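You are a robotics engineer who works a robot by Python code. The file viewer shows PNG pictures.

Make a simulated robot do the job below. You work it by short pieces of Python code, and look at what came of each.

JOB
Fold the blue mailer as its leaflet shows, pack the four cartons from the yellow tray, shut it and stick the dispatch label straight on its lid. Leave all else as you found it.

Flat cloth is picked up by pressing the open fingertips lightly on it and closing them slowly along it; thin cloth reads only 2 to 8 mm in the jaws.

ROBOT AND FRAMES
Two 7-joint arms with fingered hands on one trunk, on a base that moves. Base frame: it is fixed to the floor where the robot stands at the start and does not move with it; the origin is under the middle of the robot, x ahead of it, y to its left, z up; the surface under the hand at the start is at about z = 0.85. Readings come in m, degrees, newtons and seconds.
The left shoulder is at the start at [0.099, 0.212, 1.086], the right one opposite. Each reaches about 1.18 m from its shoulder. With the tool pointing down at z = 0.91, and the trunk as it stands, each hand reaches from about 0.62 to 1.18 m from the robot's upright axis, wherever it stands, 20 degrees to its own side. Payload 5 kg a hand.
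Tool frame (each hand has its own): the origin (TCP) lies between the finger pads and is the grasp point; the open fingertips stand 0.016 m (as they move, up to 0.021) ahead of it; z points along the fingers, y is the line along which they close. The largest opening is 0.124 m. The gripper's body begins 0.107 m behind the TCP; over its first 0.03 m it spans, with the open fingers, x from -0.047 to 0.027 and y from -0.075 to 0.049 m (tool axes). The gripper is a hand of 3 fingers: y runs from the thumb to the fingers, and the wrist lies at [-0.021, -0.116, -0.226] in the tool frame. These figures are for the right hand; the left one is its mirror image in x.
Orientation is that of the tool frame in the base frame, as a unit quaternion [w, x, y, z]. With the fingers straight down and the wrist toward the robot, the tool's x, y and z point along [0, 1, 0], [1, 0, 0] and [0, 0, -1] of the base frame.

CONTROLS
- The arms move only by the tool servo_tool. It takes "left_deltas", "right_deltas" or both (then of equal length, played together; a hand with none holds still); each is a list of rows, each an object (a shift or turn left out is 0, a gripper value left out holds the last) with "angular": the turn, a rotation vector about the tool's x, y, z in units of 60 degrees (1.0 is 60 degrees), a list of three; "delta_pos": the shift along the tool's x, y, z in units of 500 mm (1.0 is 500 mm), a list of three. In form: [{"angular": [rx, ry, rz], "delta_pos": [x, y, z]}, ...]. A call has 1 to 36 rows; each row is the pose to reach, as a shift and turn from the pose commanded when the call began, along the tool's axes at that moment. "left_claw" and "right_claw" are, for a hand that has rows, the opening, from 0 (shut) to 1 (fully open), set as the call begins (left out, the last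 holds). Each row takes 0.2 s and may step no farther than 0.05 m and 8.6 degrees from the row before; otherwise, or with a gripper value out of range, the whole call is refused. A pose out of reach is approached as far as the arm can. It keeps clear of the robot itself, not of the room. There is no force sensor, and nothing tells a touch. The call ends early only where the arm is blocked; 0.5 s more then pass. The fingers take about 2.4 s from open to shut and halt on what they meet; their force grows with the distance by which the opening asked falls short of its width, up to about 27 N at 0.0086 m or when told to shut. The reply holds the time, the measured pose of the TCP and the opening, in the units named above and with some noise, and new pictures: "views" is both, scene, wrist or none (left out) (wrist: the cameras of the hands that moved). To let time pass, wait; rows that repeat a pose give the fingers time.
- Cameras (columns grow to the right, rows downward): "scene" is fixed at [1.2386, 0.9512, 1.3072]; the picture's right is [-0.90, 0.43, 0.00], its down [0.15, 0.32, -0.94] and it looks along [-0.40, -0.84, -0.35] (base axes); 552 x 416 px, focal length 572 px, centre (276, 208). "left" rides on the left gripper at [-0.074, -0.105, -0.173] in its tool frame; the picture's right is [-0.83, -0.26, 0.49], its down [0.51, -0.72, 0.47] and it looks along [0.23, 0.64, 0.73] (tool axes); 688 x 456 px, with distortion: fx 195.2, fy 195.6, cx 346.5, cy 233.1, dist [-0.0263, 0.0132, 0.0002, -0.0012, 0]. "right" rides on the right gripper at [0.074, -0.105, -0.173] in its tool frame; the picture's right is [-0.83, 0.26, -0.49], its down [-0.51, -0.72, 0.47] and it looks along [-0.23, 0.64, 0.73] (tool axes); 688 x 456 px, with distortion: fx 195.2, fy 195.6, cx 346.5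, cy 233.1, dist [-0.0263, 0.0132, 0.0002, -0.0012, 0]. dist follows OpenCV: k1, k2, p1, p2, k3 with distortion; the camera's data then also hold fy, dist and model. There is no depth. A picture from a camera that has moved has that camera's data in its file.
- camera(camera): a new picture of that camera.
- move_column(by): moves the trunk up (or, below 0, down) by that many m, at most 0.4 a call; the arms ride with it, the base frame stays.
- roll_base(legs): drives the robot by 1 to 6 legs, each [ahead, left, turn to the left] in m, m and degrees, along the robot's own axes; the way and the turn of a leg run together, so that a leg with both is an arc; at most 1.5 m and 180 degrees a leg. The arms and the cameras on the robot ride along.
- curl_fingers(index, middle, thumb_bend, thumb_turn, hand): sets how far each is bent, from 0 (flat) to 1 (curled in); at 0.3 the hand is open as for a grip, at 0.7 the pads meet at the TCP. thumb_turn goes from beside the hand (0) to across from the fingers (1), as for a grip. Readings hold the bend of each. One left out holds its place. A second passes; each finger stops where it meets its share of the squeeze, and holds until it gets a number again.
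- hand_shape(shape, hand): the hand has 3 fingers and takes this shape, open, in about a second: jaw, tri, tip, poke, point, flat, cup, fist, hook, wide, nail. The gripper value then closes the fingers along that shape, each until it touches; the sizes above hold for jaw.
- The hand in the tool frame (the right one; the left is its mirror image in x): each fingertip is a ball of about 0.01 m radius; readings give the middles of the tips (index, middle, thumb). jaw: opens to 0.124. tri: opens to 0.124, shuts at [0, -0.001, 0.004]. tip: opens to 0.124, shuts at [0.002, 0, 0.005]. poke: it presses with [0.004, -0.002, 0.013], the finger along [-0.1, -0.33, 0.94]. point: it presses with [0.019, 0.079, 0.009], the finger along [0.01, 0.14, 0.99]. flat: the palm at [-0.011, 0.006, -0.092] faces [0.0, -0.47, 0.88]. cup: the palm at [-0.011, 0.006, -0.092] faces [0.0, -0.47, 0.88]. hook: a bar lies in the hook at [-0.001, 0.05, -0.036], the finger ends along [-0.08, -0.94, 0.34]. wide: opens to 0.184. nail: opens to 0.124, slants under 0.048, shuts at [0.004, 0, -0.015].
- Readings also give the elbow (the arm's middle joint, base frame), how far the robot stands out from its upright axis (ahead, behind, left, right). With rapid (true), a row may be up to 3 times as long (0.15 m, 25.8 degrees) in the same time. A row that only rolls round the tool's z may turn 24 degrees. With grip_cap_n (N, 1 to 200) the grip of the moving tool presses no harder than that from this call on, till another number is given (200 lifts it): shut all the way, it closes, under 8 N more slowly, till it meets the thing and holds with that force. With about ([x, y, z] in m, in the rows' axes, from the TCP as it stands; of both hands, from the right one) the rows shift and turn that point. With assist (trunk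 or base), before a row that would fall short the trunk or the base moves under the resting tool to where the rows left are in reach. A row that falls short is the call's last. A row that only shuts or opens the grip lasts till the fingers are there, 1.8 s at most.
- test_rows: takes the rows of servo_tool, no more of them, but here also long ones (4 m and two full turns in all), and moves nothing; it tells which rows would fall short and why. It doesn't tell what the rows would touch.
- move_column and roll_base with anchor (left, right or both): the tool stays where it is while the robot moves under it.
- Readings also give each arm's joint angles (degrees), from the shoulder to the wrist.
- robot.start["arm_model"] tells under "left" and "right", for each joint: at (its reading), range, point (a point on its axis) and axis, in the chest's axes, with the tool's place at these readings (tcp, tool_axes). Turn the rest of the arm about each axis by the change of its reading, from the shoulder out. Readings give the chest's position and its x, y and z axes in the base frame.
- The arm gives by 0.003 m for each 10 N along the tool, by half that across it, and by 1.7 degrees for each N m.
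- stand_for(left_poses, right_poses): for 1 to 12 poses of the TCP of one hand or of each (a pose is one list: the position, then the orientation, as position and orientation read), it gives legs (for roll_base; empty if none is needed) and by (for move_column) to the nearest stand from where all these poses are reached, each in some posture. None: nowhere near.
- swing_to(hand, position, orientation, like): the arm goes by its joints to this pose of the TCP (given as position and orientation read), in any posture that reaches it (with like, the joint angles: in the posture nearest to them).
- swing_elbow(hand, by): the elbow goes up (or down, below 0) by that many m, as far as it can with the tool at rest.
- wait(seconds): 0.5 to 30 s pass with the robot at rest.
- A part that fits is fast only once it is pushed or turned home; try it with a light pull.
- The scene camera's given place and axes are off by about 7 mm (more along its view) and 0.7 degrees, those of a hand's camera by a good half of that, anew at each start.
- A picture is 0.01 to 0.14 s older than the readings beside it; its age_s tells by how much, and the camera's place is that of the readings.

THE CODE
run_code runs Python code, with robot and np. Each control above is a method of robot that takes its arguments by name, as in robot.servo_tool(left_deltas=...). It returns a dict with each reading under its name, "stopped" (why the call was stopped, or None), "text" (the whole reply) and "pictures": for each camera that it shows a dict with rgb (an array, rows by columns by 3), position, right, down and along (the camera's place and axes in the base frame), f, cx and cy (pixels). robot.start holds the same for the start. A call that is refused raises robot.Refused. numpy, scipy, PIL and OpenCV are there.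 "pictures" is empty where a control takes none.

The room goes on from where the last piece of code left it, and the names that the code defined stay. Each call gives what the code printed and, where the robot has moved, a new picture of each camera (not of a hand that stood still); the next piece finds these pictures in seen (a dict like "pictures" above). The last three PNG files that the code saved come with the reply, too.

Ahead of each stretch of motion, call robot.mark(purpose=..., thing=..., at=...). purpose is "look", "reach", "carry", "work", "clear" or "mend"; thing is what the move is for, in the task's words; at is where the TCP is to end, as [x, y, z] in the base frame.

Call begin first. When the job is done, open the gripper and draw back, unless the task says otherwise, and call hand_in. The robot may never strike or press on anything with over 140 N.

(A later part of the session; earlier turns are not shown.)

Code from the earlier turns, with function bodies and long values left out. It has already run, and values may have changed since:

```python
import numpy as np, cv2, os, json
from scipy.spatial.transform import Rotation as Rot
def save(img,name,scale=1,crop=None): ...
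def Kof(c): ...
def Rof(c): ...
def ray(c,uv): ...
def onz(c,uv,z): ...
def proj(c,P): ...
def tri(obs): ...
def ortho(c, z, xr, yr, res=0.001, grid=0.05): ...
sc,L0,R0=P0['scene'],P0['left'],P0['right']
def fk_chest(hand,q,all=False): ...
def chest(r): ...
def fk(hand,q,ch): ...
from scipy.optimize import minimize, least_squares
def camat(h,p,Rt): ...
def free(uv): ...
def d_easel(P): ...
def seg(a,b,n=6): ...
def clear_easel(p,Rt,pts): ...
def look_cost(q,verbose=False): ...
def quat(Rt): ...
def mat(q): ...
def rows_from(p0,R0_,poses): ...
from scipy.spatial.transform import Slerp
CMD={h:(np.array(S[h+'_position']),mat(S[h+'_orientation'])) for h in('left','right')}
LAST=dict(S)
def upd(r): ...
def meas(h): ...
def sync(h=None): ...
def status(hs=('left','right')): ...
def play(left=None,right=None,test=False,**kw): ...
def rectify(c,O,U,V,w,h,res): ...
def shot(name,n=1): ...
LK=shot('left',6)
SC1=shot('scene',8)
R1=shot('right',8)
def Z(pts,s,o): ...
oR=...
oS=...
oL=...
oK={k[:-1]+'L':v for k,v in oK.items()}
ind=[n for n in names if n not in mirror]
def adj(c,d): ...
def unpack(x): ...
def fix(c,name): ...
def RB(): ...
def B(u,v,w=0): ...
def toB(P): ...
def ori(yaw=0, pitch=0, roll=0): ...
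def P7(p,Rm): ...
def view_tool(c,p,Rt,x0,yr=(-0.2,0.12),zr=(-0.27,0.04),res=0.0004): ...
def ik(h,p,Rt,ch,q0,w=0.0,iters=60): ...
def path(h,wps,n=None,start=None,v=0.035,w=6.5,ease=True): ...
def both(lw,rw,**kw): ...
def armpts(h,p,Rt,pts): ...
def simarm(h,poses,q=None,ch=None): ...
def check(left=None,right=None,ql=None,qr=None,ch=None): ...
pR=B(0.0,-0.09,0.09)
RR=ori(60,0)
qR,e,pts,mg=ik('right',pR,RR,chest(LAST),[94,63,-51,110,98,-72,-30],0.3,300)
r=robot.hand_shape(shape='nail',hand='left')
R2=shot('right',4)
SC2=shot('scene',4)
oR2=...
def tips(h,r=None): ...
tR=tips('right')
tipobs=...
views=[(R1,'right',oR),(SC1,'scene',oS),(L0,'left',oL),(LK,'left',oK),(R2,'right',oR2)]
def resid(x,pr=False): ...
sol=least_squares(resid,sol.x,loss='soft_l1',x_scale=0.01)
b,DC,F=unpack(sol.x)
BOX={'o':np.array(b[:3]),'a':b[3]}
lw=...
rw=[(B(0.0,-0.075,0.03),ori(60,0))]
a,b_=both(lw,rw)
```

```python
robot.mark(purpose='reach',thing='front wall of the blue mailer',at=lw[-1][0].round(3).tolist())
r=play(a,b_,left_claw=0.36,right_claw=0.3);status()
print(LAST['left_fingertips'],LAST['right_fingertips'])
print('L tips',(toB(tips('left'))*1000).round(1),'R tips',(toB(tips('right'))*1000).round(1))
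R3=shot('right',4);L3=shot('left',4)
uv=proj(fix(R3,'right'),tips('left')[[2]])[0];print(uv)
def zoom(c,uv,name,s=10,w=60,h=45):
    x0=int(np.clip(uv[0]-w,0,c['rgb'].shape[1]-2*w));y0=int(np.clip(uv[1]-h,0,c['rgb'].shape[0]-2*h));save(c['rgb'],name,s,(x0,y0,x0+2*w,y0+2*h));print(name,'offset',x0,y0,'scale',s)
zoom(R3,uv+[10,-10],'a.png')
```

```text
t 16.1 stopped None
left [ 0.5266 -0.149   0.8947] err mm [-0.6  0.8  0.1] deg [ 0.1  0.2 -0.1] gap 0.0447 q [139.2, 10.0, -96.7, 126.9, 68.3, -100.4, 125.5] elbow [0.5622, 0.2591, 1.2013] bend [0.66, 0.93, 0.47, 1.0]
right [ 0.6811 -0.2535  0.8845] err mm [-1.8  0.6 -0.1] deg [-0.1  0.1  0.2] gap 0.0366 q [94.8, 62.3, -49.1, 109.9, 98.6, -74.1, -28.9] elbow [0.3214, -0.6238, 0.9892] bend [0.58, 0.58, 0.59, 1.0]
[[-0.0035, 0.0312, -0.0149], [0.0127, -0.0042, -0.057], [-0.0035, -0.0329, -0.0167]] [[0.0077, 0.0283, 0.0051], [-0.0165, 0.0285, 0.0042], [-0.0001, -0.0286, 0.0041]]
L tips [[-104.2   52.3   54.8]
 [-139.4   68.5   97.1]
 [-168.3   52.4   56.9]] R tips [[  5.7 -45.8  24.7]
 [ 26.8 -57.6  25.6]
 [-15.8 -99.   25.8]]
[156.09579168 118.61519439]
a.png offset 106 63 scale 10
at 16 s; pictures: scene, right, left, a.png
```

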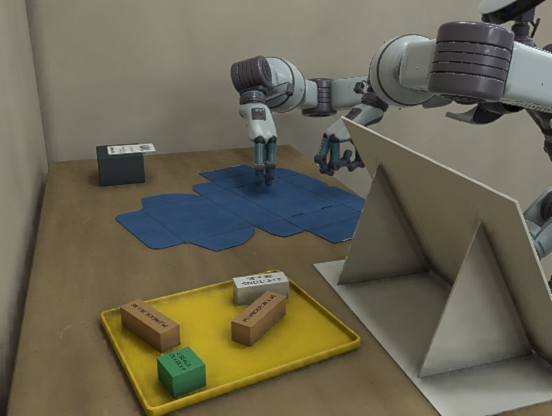

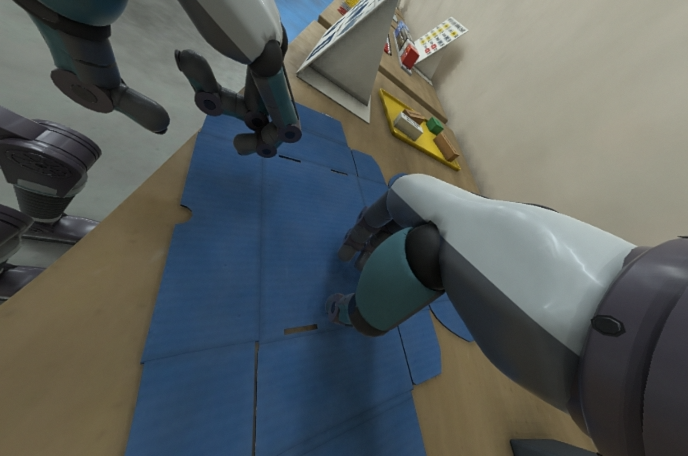

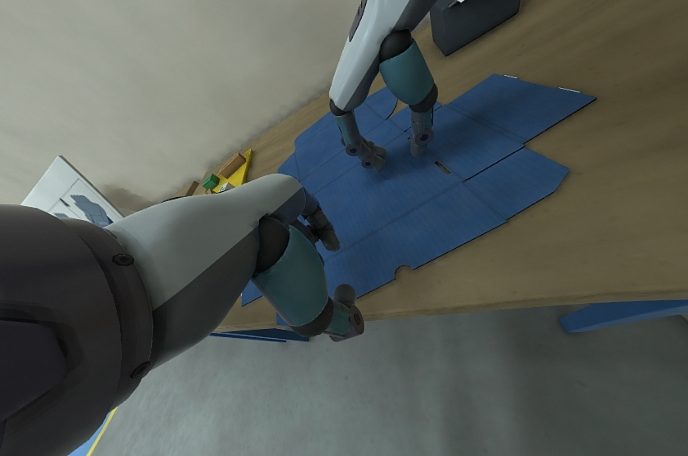

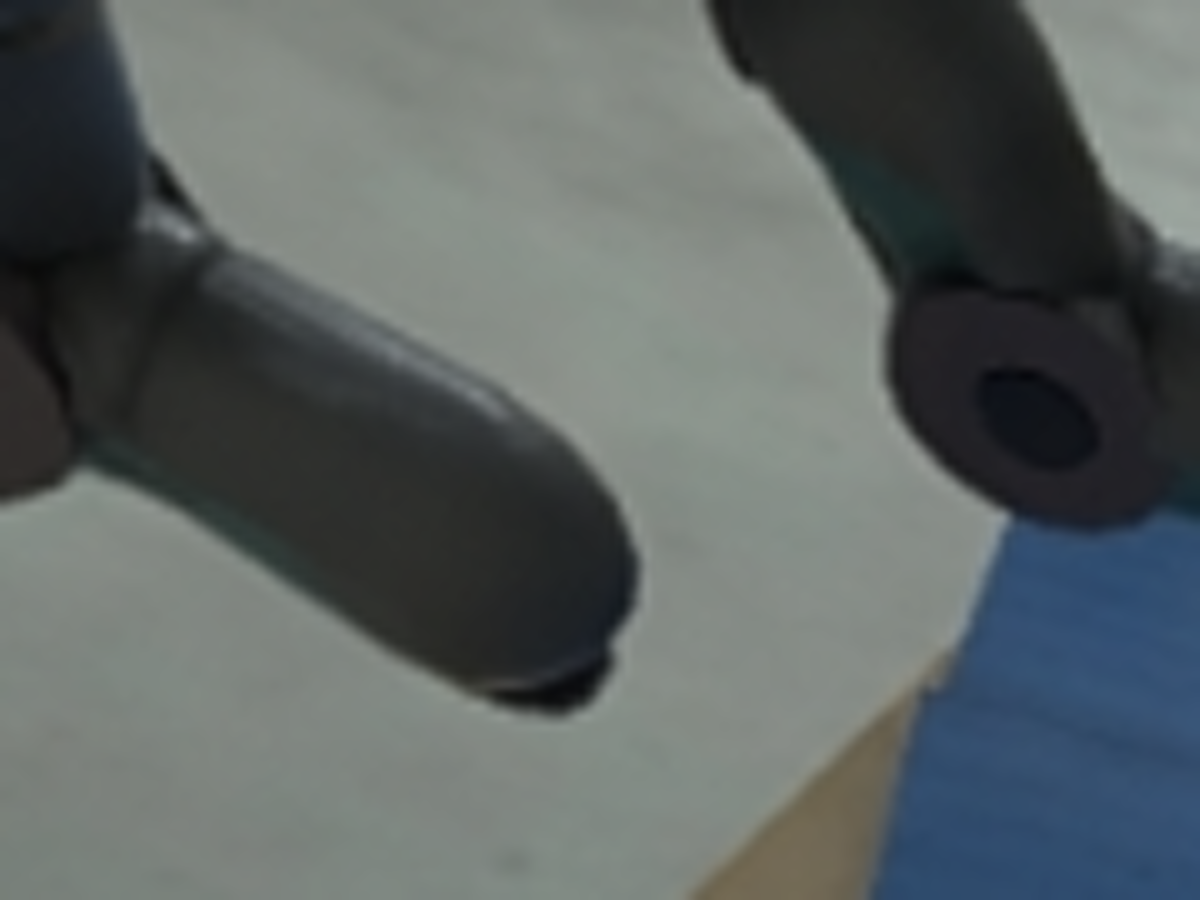

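```python
p,Rt=meas('left')
save(view_tool(fix(R3,'right'),p,Rt,-0.0035,yr=(-0.09,0.08),zr=(-0.11,0.02),res=0.00012),'a.png')
save(view_tool(fix(shot('scene',6),'scene'),p,Rt,-0.0035,yr=(-0.09,0.08),zr=(-0.11,0.02),res=0.0002),'b.png')
```

```text
at 16 s; pictures: a.png, b.png
```

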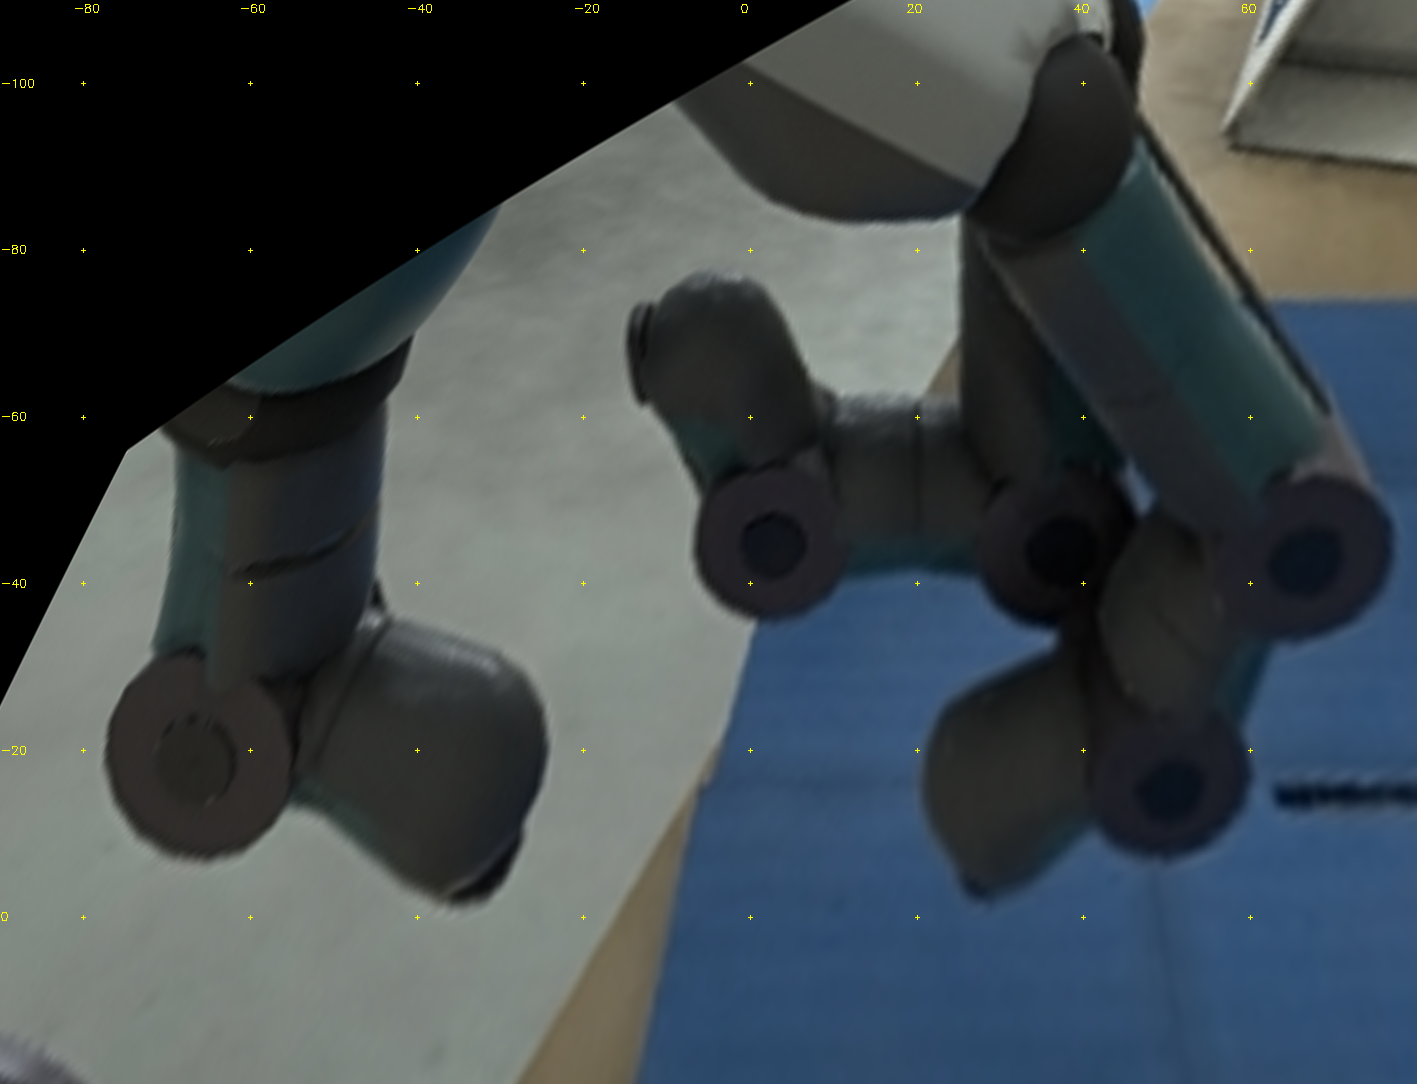

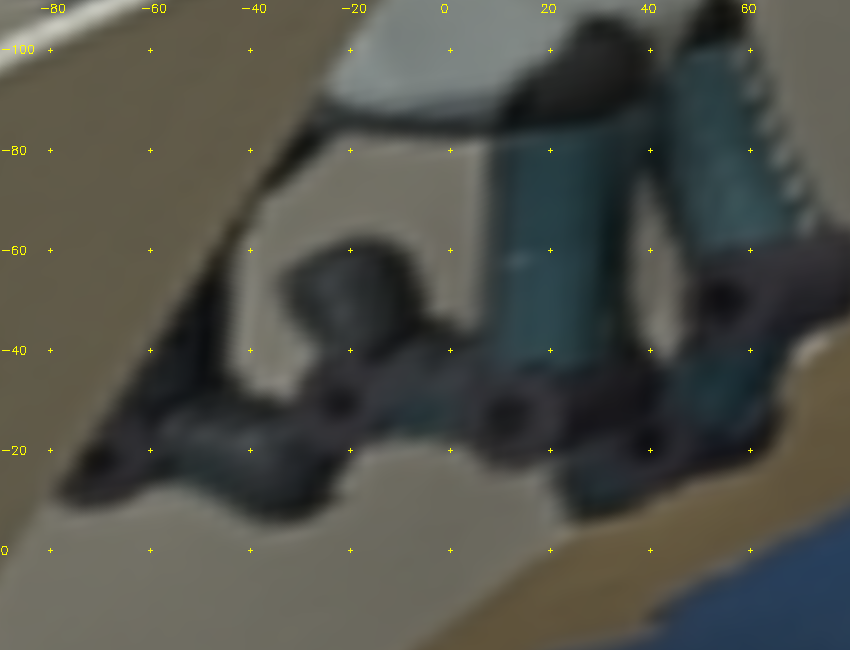

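```python
r=robot.curl_fingers(hand='left',index=0.0,middle=0.0);upd(r);print(LAST['left_fingertips'],LAST['left_bend'])
def tool_for(tip_world,Rt,tip_tool): return (np.array(tip_world)-Rt@np.array(tip_tool),Rt)
thL=np.array(LAST['left_fingertips'][2])
lw=[tool_for(B(-0.165,0.04,0.0095),ori(0,0),thL)]
rw=[(B(0.0,-0.075,0.0135),ori(60,0))]
a,b_=both(lw,rw,v=0.010)
robot.mark(purpose='reach',thing='front wall of the blue mailer',at=lw[-1][0].round(3).tolist())
r=play(a,b_);status()
def tipinfo():
    for h in('left','right'): print(h,'tool',LAST[h+'_fingertips'],'box',(toB(tips(h))*1000).round(1).tolist())
tipinfo()
R4=shot('right',3)
zoom(R4,proj(fix(R4,'right'),tips('left')[[2]])[0],'a.png',12,40,30)
```

```text
[[-0.0119, 0.061, -0.0077], [0.0139, 0.0113, -0.0277], [-0.0035, -0.0329, -0.0167]] [0.4, 0.78, 0.47, 1.0]
t 19.7 stopped None
left [ 0.5321 -0.1602  0.8524] err mm [0.1 0.4 5. ] deg [ 0.1 -1.3 -0.1] gap 0.1323 q [135.9, 7.8, -100.9, 125.2, 62.6, -99.7, 127.2] elbow [0.5693, 0.2395, 1.1736] bend [0.05, 0.24, 0.4, 1.0]
right [ 0.6806 -0.2537  0.8694] err mm [-2.3  0.4  1.3] deg [-0.1  0.   0.1] gap 0.0367 q [93.4, 62.5, -49.7, 109.7, 98.0, -72.6, -29.8] elbow [0.3184, -0.6246, 0.9849] bend [0.58, 0.58, 0.59, 1.0]
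left tool [[-0.0149, 0.1131, -0.026], [0.0153, 0.0858, -0.0115], [-0.0035, -0.0329, -0.0167]] box [[-19.5, 28.8, 26.3], [-46.4, 59.0, 11.2], [-165.3, 40.5, 13.7]]
right tool [[0.0077, 0.0283, 0.0051], [-0.0165, 0.0285, 0.0042], [-0.0001, -0.0286, 0.0041]] box [[5.2, -45.9, 9.6], [26.3, -57.8, 10.5], [-16.4, -99.1, 10.7]]
a.png offset 124 126 scale 12
at 20 s; pictures: scene, right, left, a.png
```

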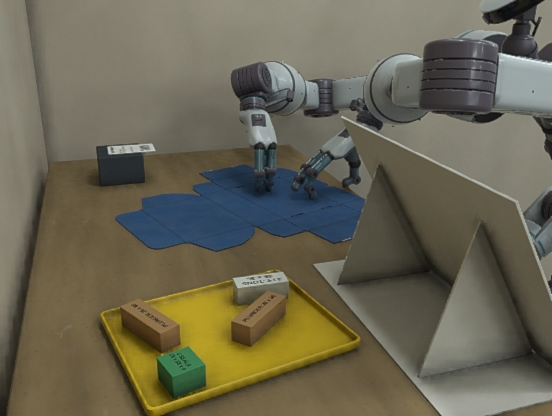

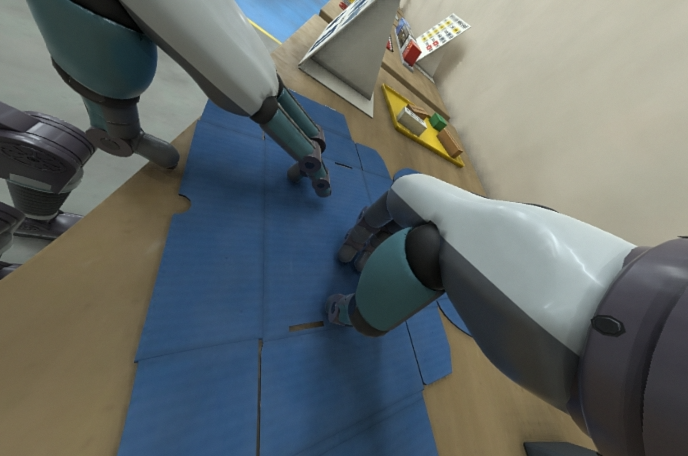

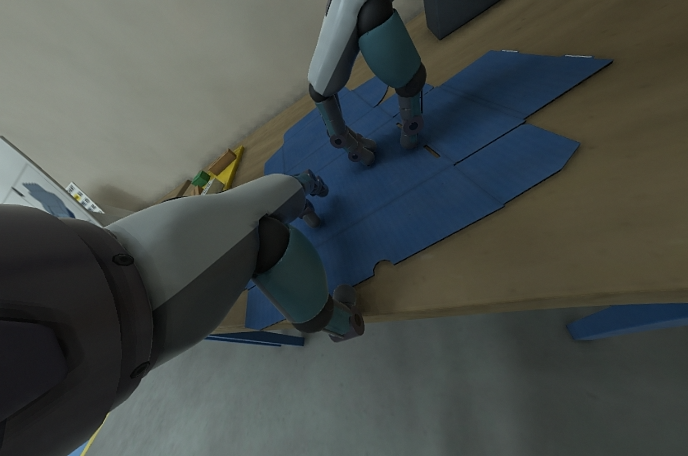

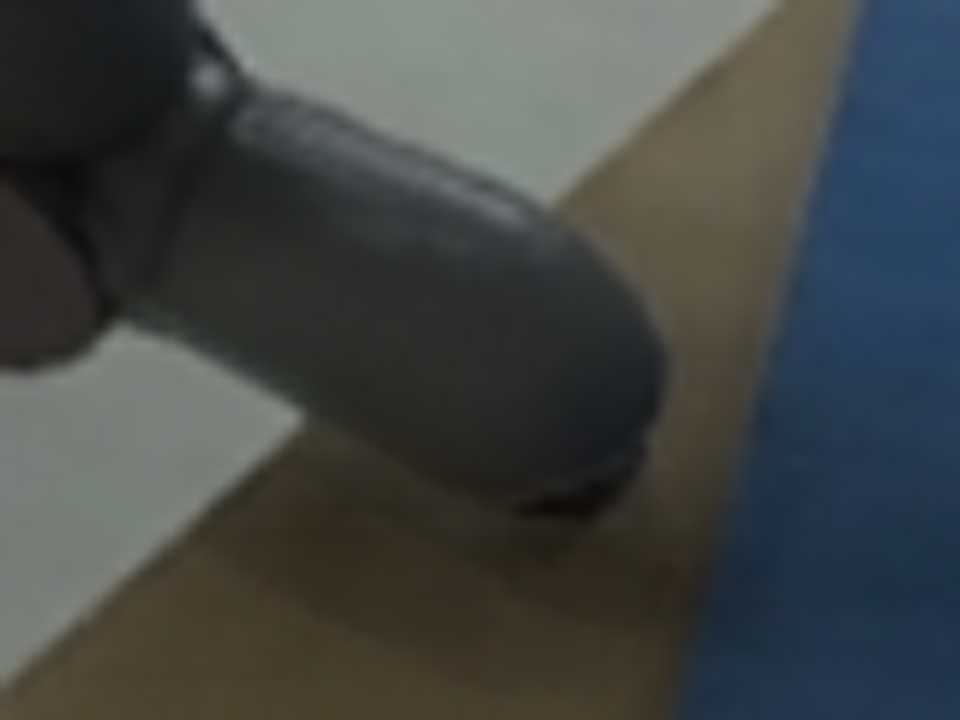

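```python
robot.mark(purpose='mend',thing='front wall of the blue mailer',at=(CMD['left'][0]+[0,0,0.009]).round(3).tolist())
r=play(left=path('left',[(CMD['left'][0]+[0,0,0.009],CMD['left'][1])],n=2));tipinfo()
r=robot.curl_fingers(hand='left',index=0.0,middle=0.0);upd(r);status(('left',));tipinfo()
```

```text
left tool [[-0.0161, 0.119, -0.0307], [0.0149, 0.1004, -0.0109], [-0.0035, -0.0329, -0.0167]] box [[-11.4, 29.5, 32.4], [-29.9, 60.5, 12.6], [-163.2, 42.4, 18.2]]
right tool [[0.0093, 0.0278, 0.0044], [-0.0165, 0.0285, 0.0042], [0.0002, -0.0294, 0.0037]] box [[5.7, -47.4, 10.7], [28.5, -59.6, 10.9], [-14.8, -101.6, 11.5]]
t 21.9 stopped None
left [ 0.5319 -0.1604  0.8562] err mm [-0.1  0.2 -0.2] deg [ 0.   0.  -0.1] gap 0.1379 q [136.0, 8.2, -100.3, 125.1, 63.9, -99.1, 126.6] elbow [0.566, 0.2455, 1.1817] bend [0.0, 0.07, 0.37, 1.0]
left tool [[-0.0161, 0.119, -0.0307], [0.0149, 0.1198, -0.0151], [-0.0035, -0.0329, -0.0167]] box [[-13.2, 27.3, 32.3], [-12.4, 58.3, 16.7], [-165.1, 40.3, 18.3]]
right tool [[0.0079, 0.0283, 0.0042], [-0.0165, 0.0285, 0.0042], [0.0002, -0.0294, 0.0037]] box [[5.9, -45.5, 10.3], [27.2, -57.5, 10.2], [-16.1, -99.4, 11.0]]
at 22 s; pictures: scene, left
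```

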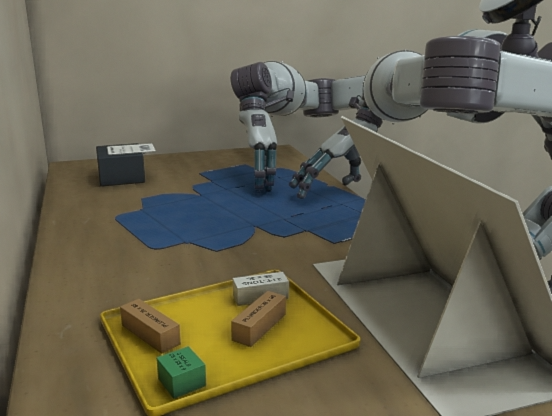

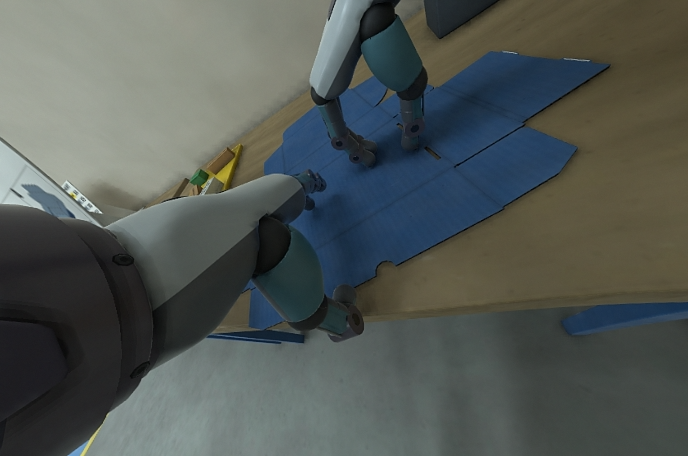

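```python
lw=[tool_for(B(-0.164,0.04,0.0082),ori(0,0),thL),tool_for(B(-0.1555,0.04,0.0082),ori(0,0),thL)]
a=path('left',lw[:1],n=3)
a+=path('left',lw[1:],n=3,start=a[-1])
robot.mark(purpose='work',thing='front wall of the blue mailer',at=lw[-1][0].round(3).tolist())
r=play(a);status();tipinfo()
R4=shot('right',3);L4=shot('left',3)
zoom(R4,proj(fix(R4,'right'),tips('left')[[2]])[0],'a.png',12,40,30)
zoom(L4,proj(fix(L4,'left'),tips('left')[[2]])[0],'b.png',10,60,40)
```

```text
t 23.6 stopped None
left [ 0.5421 -0.159   0.846 ] err mm [ 0.7 -0.1 -0.1] deg [ 0.   0.  -0.3] gap 0.1399 q [135.2, 8.6, -101.2, 124.3, 62.5, -98.4, 125.7] elbow [0.5699, 0.2491, 1.1732] bend [0.0, 0.0, 0.37, 1.0]
right [ 0.6817 -0.2535  0.8692] err mm [-1.2  0.6  1.1] deg [-0.1  0.1  0.1] gap 0.0385 q [93.2, 62.5, -49.8, 109.7, 97.9, -72.5, -29.9] elbow [0.3157, -0.621, 0.9883] bend [0.58, 0.58, 0.58, 1.0]
left tool [[-0.0161, 0.119, -0.0307], [0.0149, 0.1304, -0.0242], [-0.002, -0.0346, -0.0156]] box [[-3.0, 26.6, 22.1], [8.6, 57.5, 15.6], [-156.5, 41.5, 7.0]]
right tool [[0.0084, 0.0291, 0.0043], [-0.0165, 0.0285, 0.0042], [-0.0004, -0.0297, 0.0032]] box [[6.1, -44.8, 10.2], [27.4, -57.8, 10.3], [-15.6, -100.2, 11.4]]
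a.png offset 136 132 scale 12
b.png offset 286 259 scale 10
at 24 s; pictures: scene, left, a.png, b.png
```

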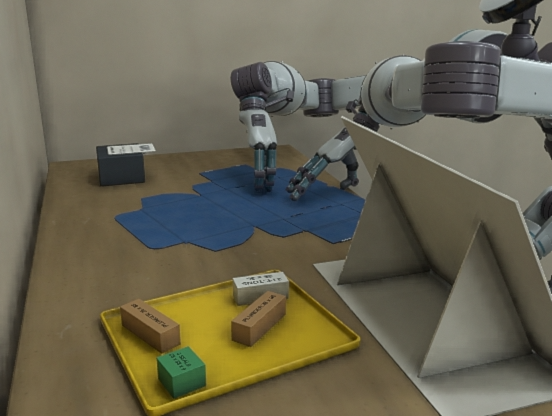

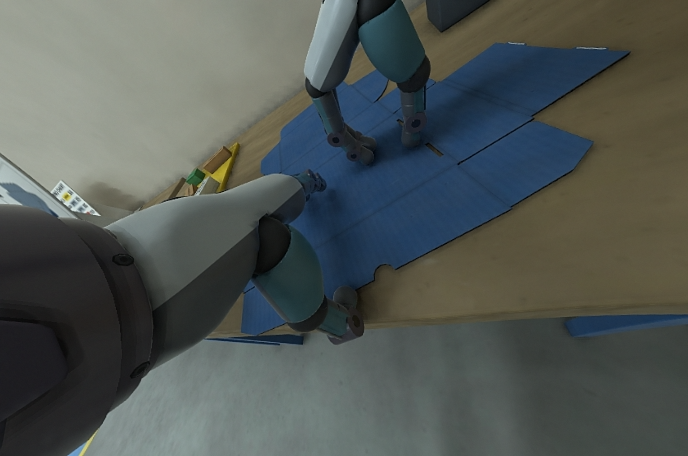

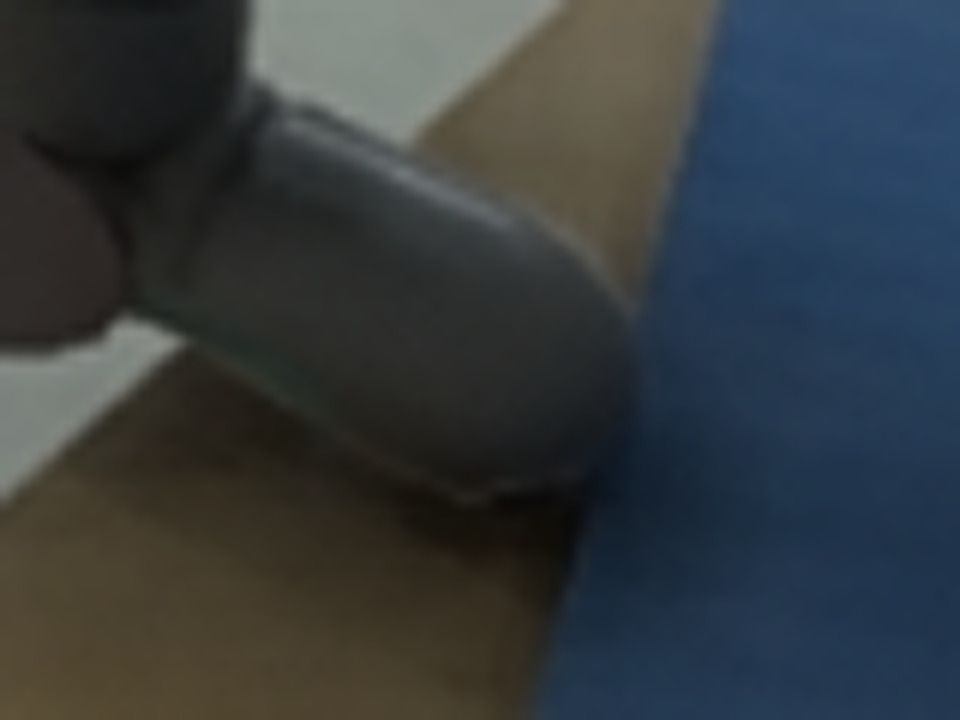

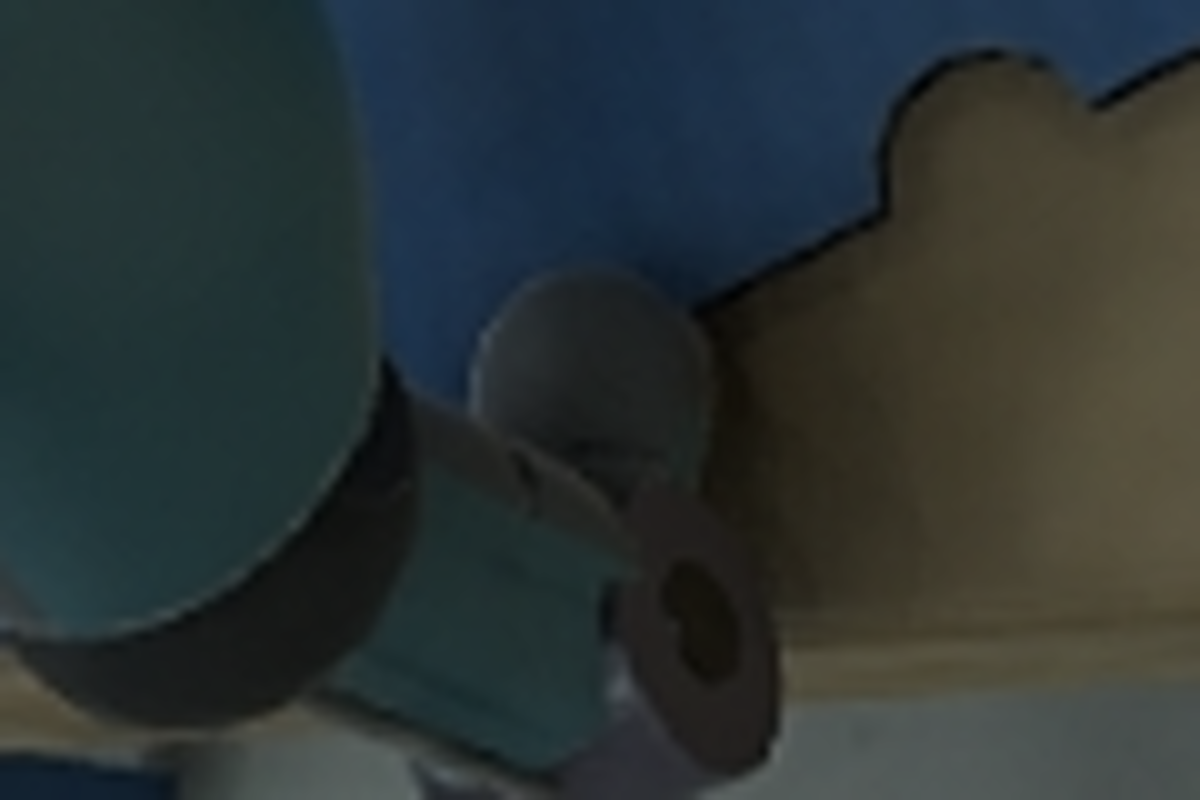

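```python
def readavg(n=5):
    rs=[robot.camera(camera='left') for i in range(n)]
    return rs
r=robot.camera(camera='left');print([k for k in r.keys()])
lw=[tool_for(B(-0.154,0.04,0.0058),ori(0,0),thL)]
r=play(path('left',lw,n=2));status();tipinfo()
R4=shot('right',3);L4=shot('left',3)
zoom(R4,proj(fix(R4,'right'),tips('left')[[2]])[0],'a.png',12,40,30)
zoom(L4,proj(fix(L4,'left'),tips('left')[[2]])[0],'b.png',10,60,40)
```

```text
['stopped', 'text', 'taken', 'pictures']
t 24.3 stopped None
left [ 0.542  -0.1583  0.8453] err mm [-0.9  0.4  1.6] deg [ 0.   0.  -0.3] gap 0.1405 q [135.0, 8.7, -101.3, 124.1, 62.2, -98.2, 125.5] elbow [0.5684, 0.2466, 1.1723] bend [0.0, 0.0, 0.37, 1.0]
right [ 0.6816 -0.2533  0.8697] err mm [-1.3  0.8  1.6] deg [ 0.1 -0.   0.1] gap 0.0373 q [93.1, 62.5, -49.7, 109.7, 98.0, -72.4, -30.0] elbow [0.3175, -0.6242, 0.9882] bend [0.58, 0.58, 0.58, 1.0]
left tool [[-0.0161, 0.119, -0.0307], [0.0149, 0.1304, -0.0242], [-0.002, -0.0346, -0.0156]] box [[-3.0, 27.3, 21.4], [8.6, 58.2, 14.9], [-156.5, 42.2, 6.3]]
right tool [[0.0086, 0.0286, 0.0047], [-0.0165, 0.0285, 0.0042], [-0.0003, -0.0297, 0.0029]] box [[5.7, -44.9, 10.4], [27.4, -57.5, 10.9], [-15.7, -99.9, 12.1]]
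a.png offset 139 134 scale 12
b.png offset 285 260 scale 10
at 24 s; pictures: scene, a.png, b.png
```

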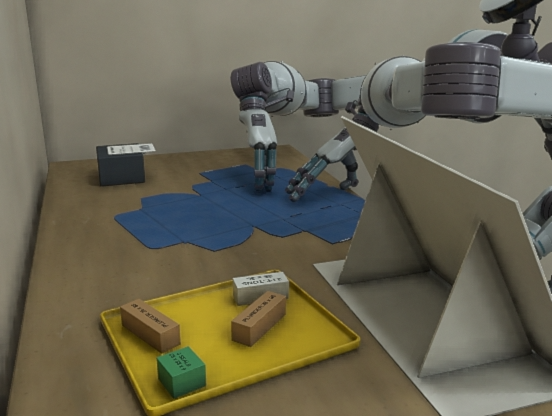

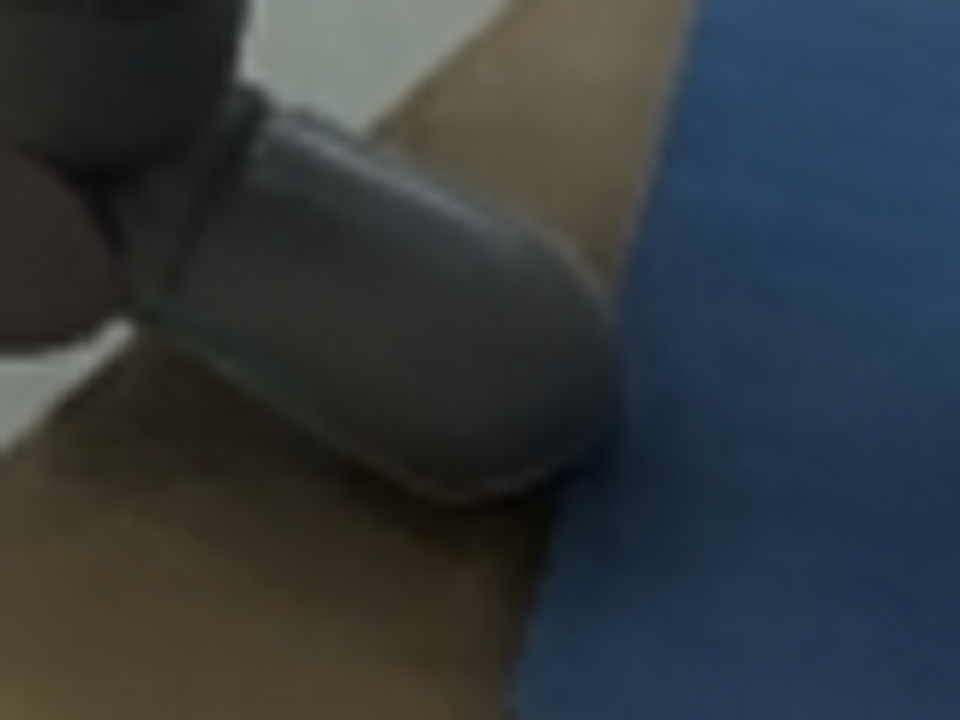

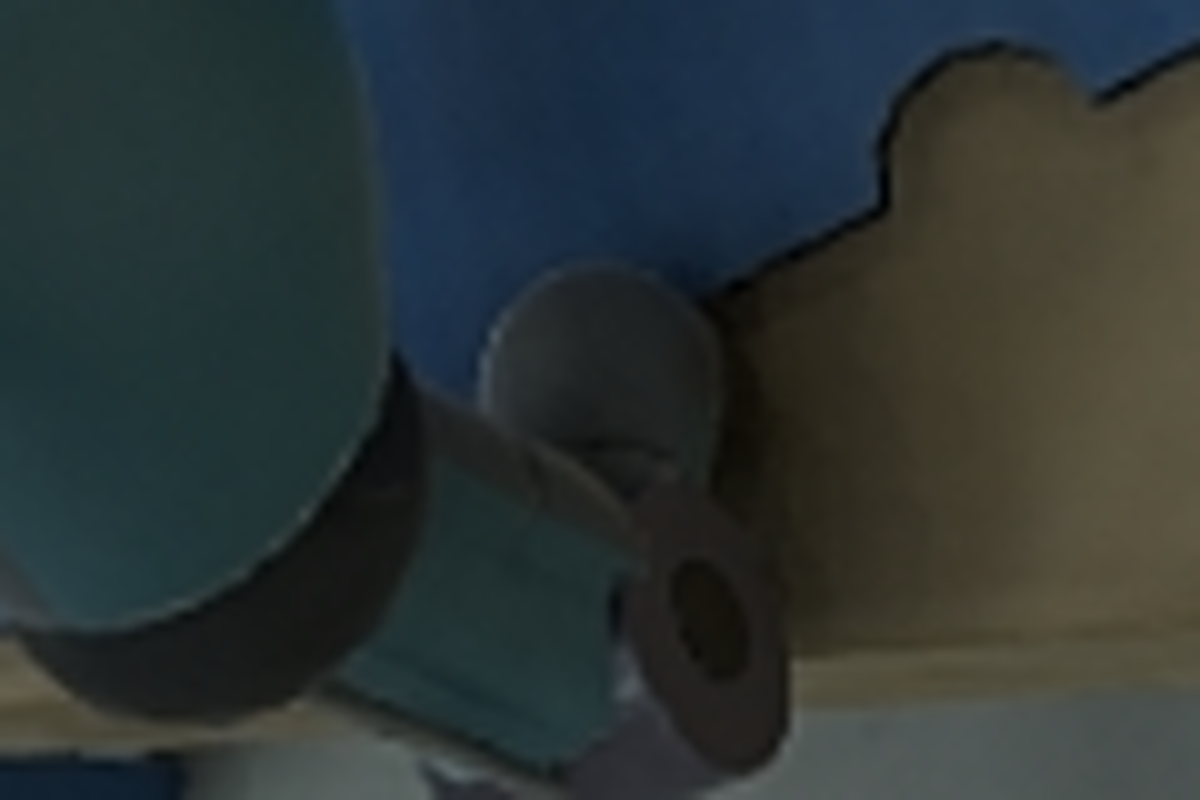

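```python
def arcF(th,r=0.069):
    t=np.radians(th);return tool_for(B(-0.080-r*np.cos(t)-0.005,0.04,-0.0015+r*np.sin(t)+0.009),ori(0,0),thL)
a=[arcF(t) for t in (2,6,12,18,25)]
robot.mark(purpose='work',thing='front wall of the blue mailer',at=a[-1][0].round(3).tolist())
r=play(a,views='both');status();tipinfo()
R4=shot('right',2)
save(R4['rgb'],'a.png',3,(60,40,460,456))
```

```text
t 25.8 stopped None
left [ 0.5488 -0.1583  0.8749] err mm [-0.4 -0.8  0.3] deg [ 0.   0.  -0.1] gap 0.1383 q [136.1, 9.6, -99.2, 123.6, 64.2, -98.7, 123.5] elbow [0.5635, 0.2577, 1.1873] bend [0.0, 0.0, 0.37, 1.0]
right [ 0.6819 -0.2533  0.8694] err mm [-1.   0.8  1.3] deg [ 0.1 -0.   0.2] gap 0.0377 q [92.6, 62.5, -50.0, 109.5, 97.9, -72.0, -30.3] elbow [0.3162, -0.623, 0.9892] bend [0.58, 0.58, 0.58, 1.0]
left tool [[-0.0161, 0.119, -0.0307], [0.0149, 0.1304, -0.0242], [-0.0031, -0.0332, -0.0175]] box [[3.8, 26.4, 51.0], [15.2, 57.4, 44.5], [-148.4, 39.8, 37.8]]
right tool [[0.0076, 0.0266, 0.0059], [-0.0165, 0.0285, 0.0042], [-0.0003, -0.0297, 0.0029]] box [[5.8, -47.2, 8.9], [27.6, -57.5, 10.6], [-15.4, -100.0, 11.8]]
at 26 s; pictures: scene, left, a.png
```

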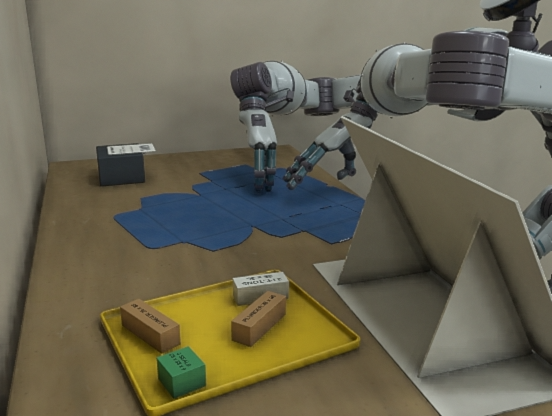

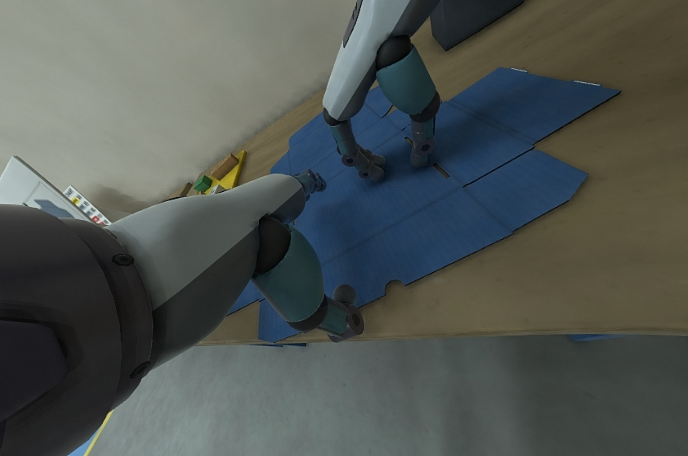

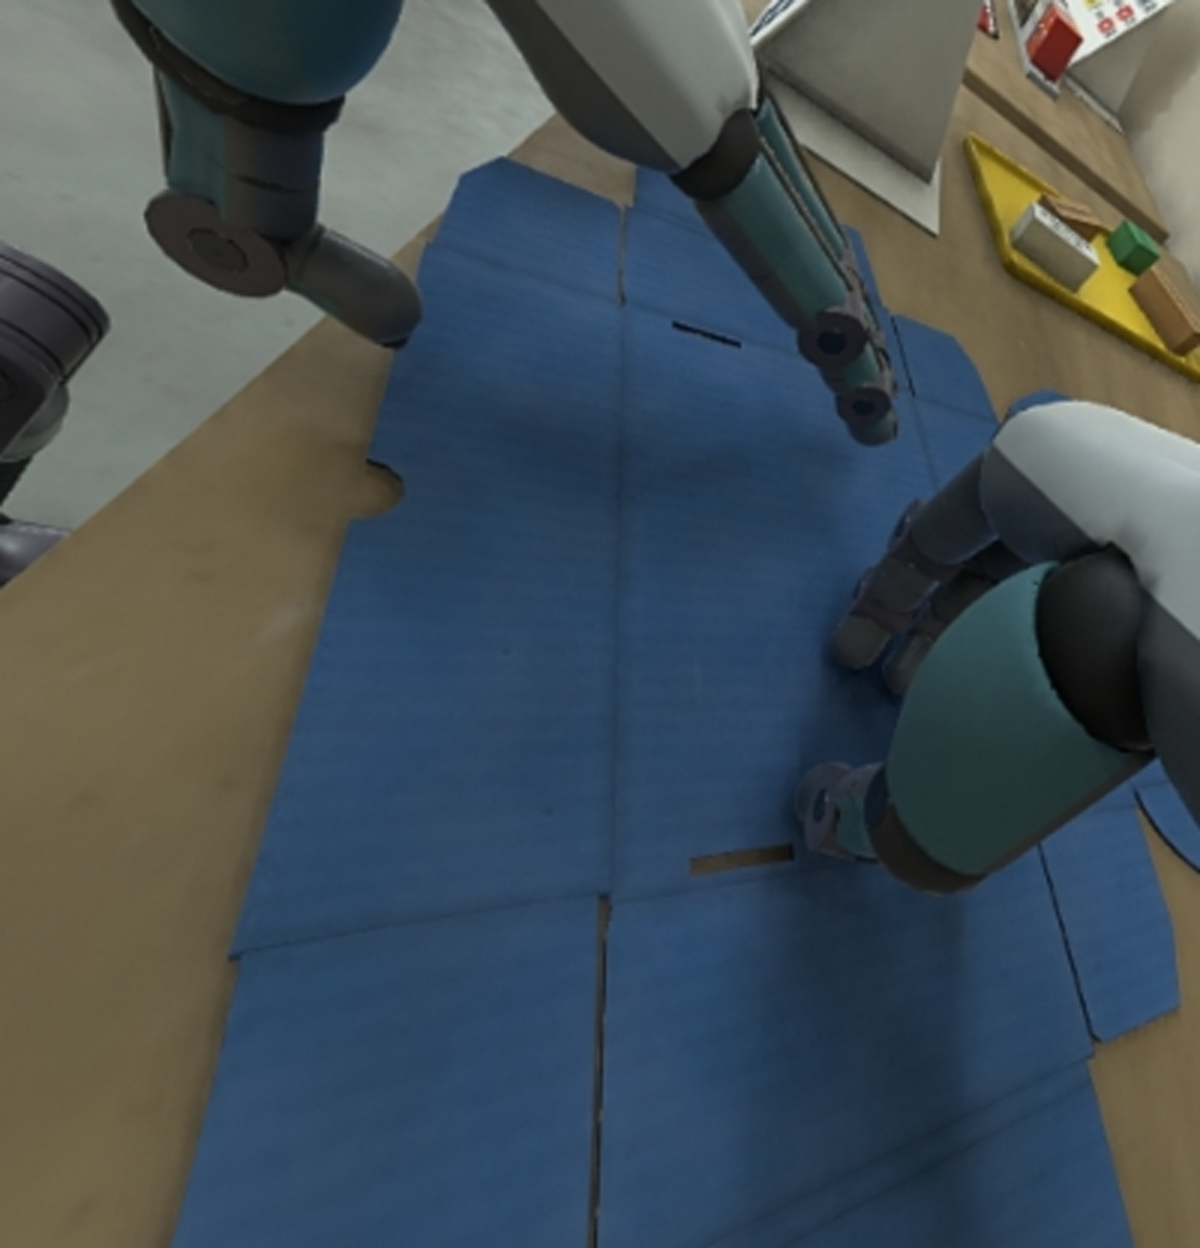

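```python
def chest_at(x,y,hd):
    cp,cR=chest(LAST);x0,y0,h0=LAST['robot x, y, heading']
    Rz=Rot.from_euler('z',hd-h0,degrees=True).as_matrix()
    return Rz@(cp-[x0,y0,0])+[x,y,0],Rz@cR
print(onz(fix(R3,'right'),[(0,308),(100,220),(197,133),(297,40)],0.852))
print(onz(fix(L4,'left'),[(400,322),(550,311),(685,304)],0.852))
keep=dict(BOX)
BOX={'o':np.array([0.535,-0.18,0.8546]),'a':np.radians(-7.3)}
KP={'left':[(B(-0.045,0.17,-0.03),ori(-10,20)),(B(0,0.1,0.04),ori(-90)),(B(0,0.14,0.14),ori(-90)),(B(-0.08,0,0.05),ori(0)),(B(0.1,0.12,0.2),ori(-50,10)),(B(0.0,0.04,0.014),ori(-60))],
    'right':[(B(-0.045,-0.17,-0.03),ori(10,20)),(B(0,-0.1,0.04),ori(90)),(B(0,-0.14,0.14),ori(90)),(B(0.12,-0.1,0.05),ori(70,40)),(B(0.1,-0.12,0.2),ori(50,10)),(B(0.0,-0.04,0.014),ori(60))]}
BOX=keep
KP['left']+=[(B(-0.16,0.08,-0.03),ori(-10,15)),(B(-0.03,0,0.17),ori(0,-30))]
KP['right']+=[(B(0.08,-0.06,0.014),ori(70))]
for st in((0,0,0),(-0.2,0,-7),(-0.15,0,-7)):
    print(st);ch=chest_at(*st)
    for h in KP:
        for p,Rt in KP[h]:
            q,e,pts,mg=ik(h,p,Rt,ch,[110,40,-65,115,85,-80,0],0.3,150);a,r_=armpts(h,p,Rt,pts)
            print(' ',h,p.round(2),q.round(),round(e,3),'mg',mg.round(),'easel',(d_easel(a)-r_).min().round(2),'wall',((a[:,1]+0.787+0.125*a[:,0])-r_).min().round(2))
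```

```text
[[ 0.46930542 -0.29092197  0.852     ]
 [ 0.47586488 -0.22605587  0.852     ]
 [ 0.49645365 -0.09018358  0.852     ]
 [ 0.56599712  0.391491    0.852     ]]
[[ 0.48104461 -0.20964885  0.852     ]
 [ 0.46806875 -0.30388767  0.852     ]
 [ 0.46248314 -0.35175353  0.852     ]]
(0, 0, 0)
  left [ 0.51 -0.01  0.82] [ 67.  33. -58. 144.   2. -99.  54.] 0.075 mg 0.0 easel 0.17 wall 0.77
  left [ 0.55 -0.08  0.89] [108.  34. -68. 121.  92. -72. -14.] 0.0 mg 23.0 easel 0.08 wall 0.68
  left [ 0.55 -0.04  0.99] [114.  36. -62. 120. 102. -77. -14.] 0.0 mg 24.0 easel 0.11 wall 0.72
  left [ 0.46 -0.17  0.9 ] [ 136.    8.  -93.  134.   64. -100.  118.] 0.0 mg 10.0 easel 0.12 wall 0.57
  left [ 0.65 -0.07  1.05] [117.  35. -60. 119.  76. -72.  25.] 0.0 mg 25.0 easel 0.13 wall 0.72
  left [ 0.54 -0.14  0.87] [109.  28. -75. 126.  65. -71.  29.] 0.0 mg 18.0 easel 0.09 wall 0.63
  left [ 0.5  -0.13  0.82] [ 121.   10. -102.  137.   35. -115.  120.] 0.005 mg 0.0 easel 0.06 wall 0.6
  left [ 0.64 -0.19  1.02] [138.  11. -84.  93.  96. -98.  92.] 0.0 mg 17.0 easel 0.13 wall 0.58
  right [ 0.47 -0.34  0.82] [ 77. 110. -74. 144.  -2. -44.  95.] 0.155 mg 0.0 easel 0.51 wall 0.05
  right [ 0.52 -0.28  0.89] [ 81.  79. -40. 128. 111. -71. -40.] 0.0 mg 16.0 easel 0.38 wall 0.06
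  right [ 0.52 -0.32  0.99] [ 88.  81. -34. 124. 121. -80. -40.] 0.0 mg 20.0 easel 0.43 wall 0.06
  right [ 0.64 -0.29  0.9 ] [ 42.  49.  10. 115. 111. -64. -47.] 0.0 mg 29.0 easel 0.4 wall 0.16
  right [ 0.62 -0.31  1.05] [ 92.  79. -32. 123.  99. -67.   0.] 0.0 mg 21.0 easel 0.42 wall 0.07
  right [ 0.53 -0.22  0.87] [ 83.  77. -46. 138.  83. -61.   5.] 0.0 mg 6.0 easel 0.33 wall 0.07
  right [ 0.76 -0.23  0.87] [100.  51. -55.  95. 101. -78. -43.] 0.0 mg 37.0 easel 0.33 wall 0.2
(-0.2, 0, -7)
  left [ 0.51 -0.01  0.82] [ 82.  46. -57. 131.  18. -78.  60.] 0.0 mg 13.0 easel 0.18 wall 0.77
  left [ 0.55 -0.08  0.89] [107.  34. -63.  94.  97. -77. -35.] 0.0 mg 38.0 easel 0.11 wall 0.68
  left [ 0.55 -0.04  0.99] [114.  36. -60.  93. 103. -83. -34.] 0.0 mg 32.0 easel 0.14 wall 0.72
  left [ 0.46 -0.17  0.9 ] [124.  24. -86. 118.  54. -95.  91.] 0.0 mg 20.0 easel 0.24 wall 0.57
  left [ 0.65 -0.07  1.05] [115.  34. -55.  92.  79. -72.   3.] 0.0 mg 43.0 easel 0.16 wall 0.72
  left [ 0.54 -0.14  0.87] [106.  32. -66. 102.  73. -69.   5.] 0.0 mg 42.0 easel 0.16 wall 0.63
  left [ 0.5  -0.13  0.82] [  99.   26.  -75.  121.   17. -104.   83.] 0.0 mg 11.0 easel 0.2 wall 0.6
  left [ 0.64 -0.19  1.02] [ 133.   10.  -81.   61.   86. -100.   68.] 0.0 mg 15.0 easel 0.22 wall 0.58
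  right [ 0.47 -0.34  0.82] [ 72.  67. -45. 130.  29. -58.  54.] 0.0 mg 14.0 easel 0.51 wall 0.04
  right [ 0.52 -0.28  0.89] [104.  48. -58.  94. 105. -82. -48.] 0.0 mg 33.0 easel 0.38 wall 0.14
  right [ 0.52 -0.32  0.99] [112.  50. -57.  91. 110. -89. -47.] 0.0 mg 26.0 easel 0.43 wall 0.13
  right [ 0.64 -0.29  0.9 ] [ 80.  34. -20.  80. 106. -68. -56.] 0.0 mg 47.0 easel 0.4 wall 0.22
  right [ 0.62 -0.31  1.05] [111.  47. -49.  90.  89. -74. -12.] 0.0 mg 41.0 easel 0.42 wall 0.15
  right [ 0.53 -0.22  0.87] [101.  48. -59. 105.  83. -69.  -9.] 0.0 mg 39.0 easel 0.33 wall 0.14
  right [ 0.76 -0.23  0.87] [114.  14. -53.  35.  90. -88. -70.] 0.0 mg 27.0 easel 0.33 wall 0.39
(-0.15, 0, -7)
  left [ 0.51 -0.01  0.82] [ 80.  46. -57. 137.  15. -83.  62.] 0.0 mg 7.0 easel 0.18 wall 0.77
  left [ 0.55 -0.08  0.89] [107.  37. -63. 102.  96. -75. -29.] 0.0 mg 40.0 easel 0.1 wall 0.68
  left [ 0.55 -0.04  0.99] [114.  39. -60. 101. 104. -82. -29.] 0.0 mg 33.0 easel 0.13 wall 0.72
  left [ 0.46 -0.17  0.9 ] [127.  23. -88. 124.  56. -97.  98.] 0.0 mg 18.0 easel 0.21 wall 0.57
  left [ 0.65 -0.07  1.05] [114.  37. -56. 101.  78. -72.   9.] 0.0 mg 43.0 easel 0.15 wall 0.72
  left [ 0.54 -0.14  0.87] [106.  34. -68. 110.  71. -69.  12.] 0.0 mg 34.0 easel 0.14 wall 0.63
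  left [ 0.5  -0.13  0.82] [ 101.   25.  -79.  127.   18. -109.   88.] 0.0 mg 6.0 easel 0.15 wall 0.6
  left [ 0.64 -0.19  1.02] [ 135.   14.  -83.   72.   89. -100.   76.] 0.0 mg 15.0 easel 0.19 wall 0.58
  right [ 0.47 -0.34  0.82] [ 66.  73. -42. 136.  27. -57.  59.] 0.0 mg 8.0 easel 0.51 wall 0.03
  right [ 0.52 -0.28  0.89] [102.  53. -57. 102. 105. -80. -45.] 0.0 mg 35.0 easel 0.38 wall 0.12
  right [ 0.52 -0.32  0.99] [110.  55. -55.  99. 112. -88. -44.] 0.0 mg 27.0 easel 0.43 wall 0.11
  right [ 0.64 -0.29  0.9 ] [ 74.  38. -17.  90. 107. -67. -53.] 0.0 mg 48.0 easel 0.4 wall 0.2
  right [ 0.62 -0.31  1.05] [109.  52. -48.  99.  90. -73.  -8.] 0.0 mg 42.0 easel 0.42 wall 0.12
  right [ 0.53 -0.22  0.87] [ 99.  53. -58. 113.  83. -69.  -5.] 0.0 mg 31.0 easel 0.33 wall 0.12
  right [ 0.76 -0.23  0.87] [111.  24. -57.  55.  96. -85. -61.] 0.0 mg 30.0 easel 0.33 wall 0.32
at 26 s; pictures: none, as the robot has not moved
```

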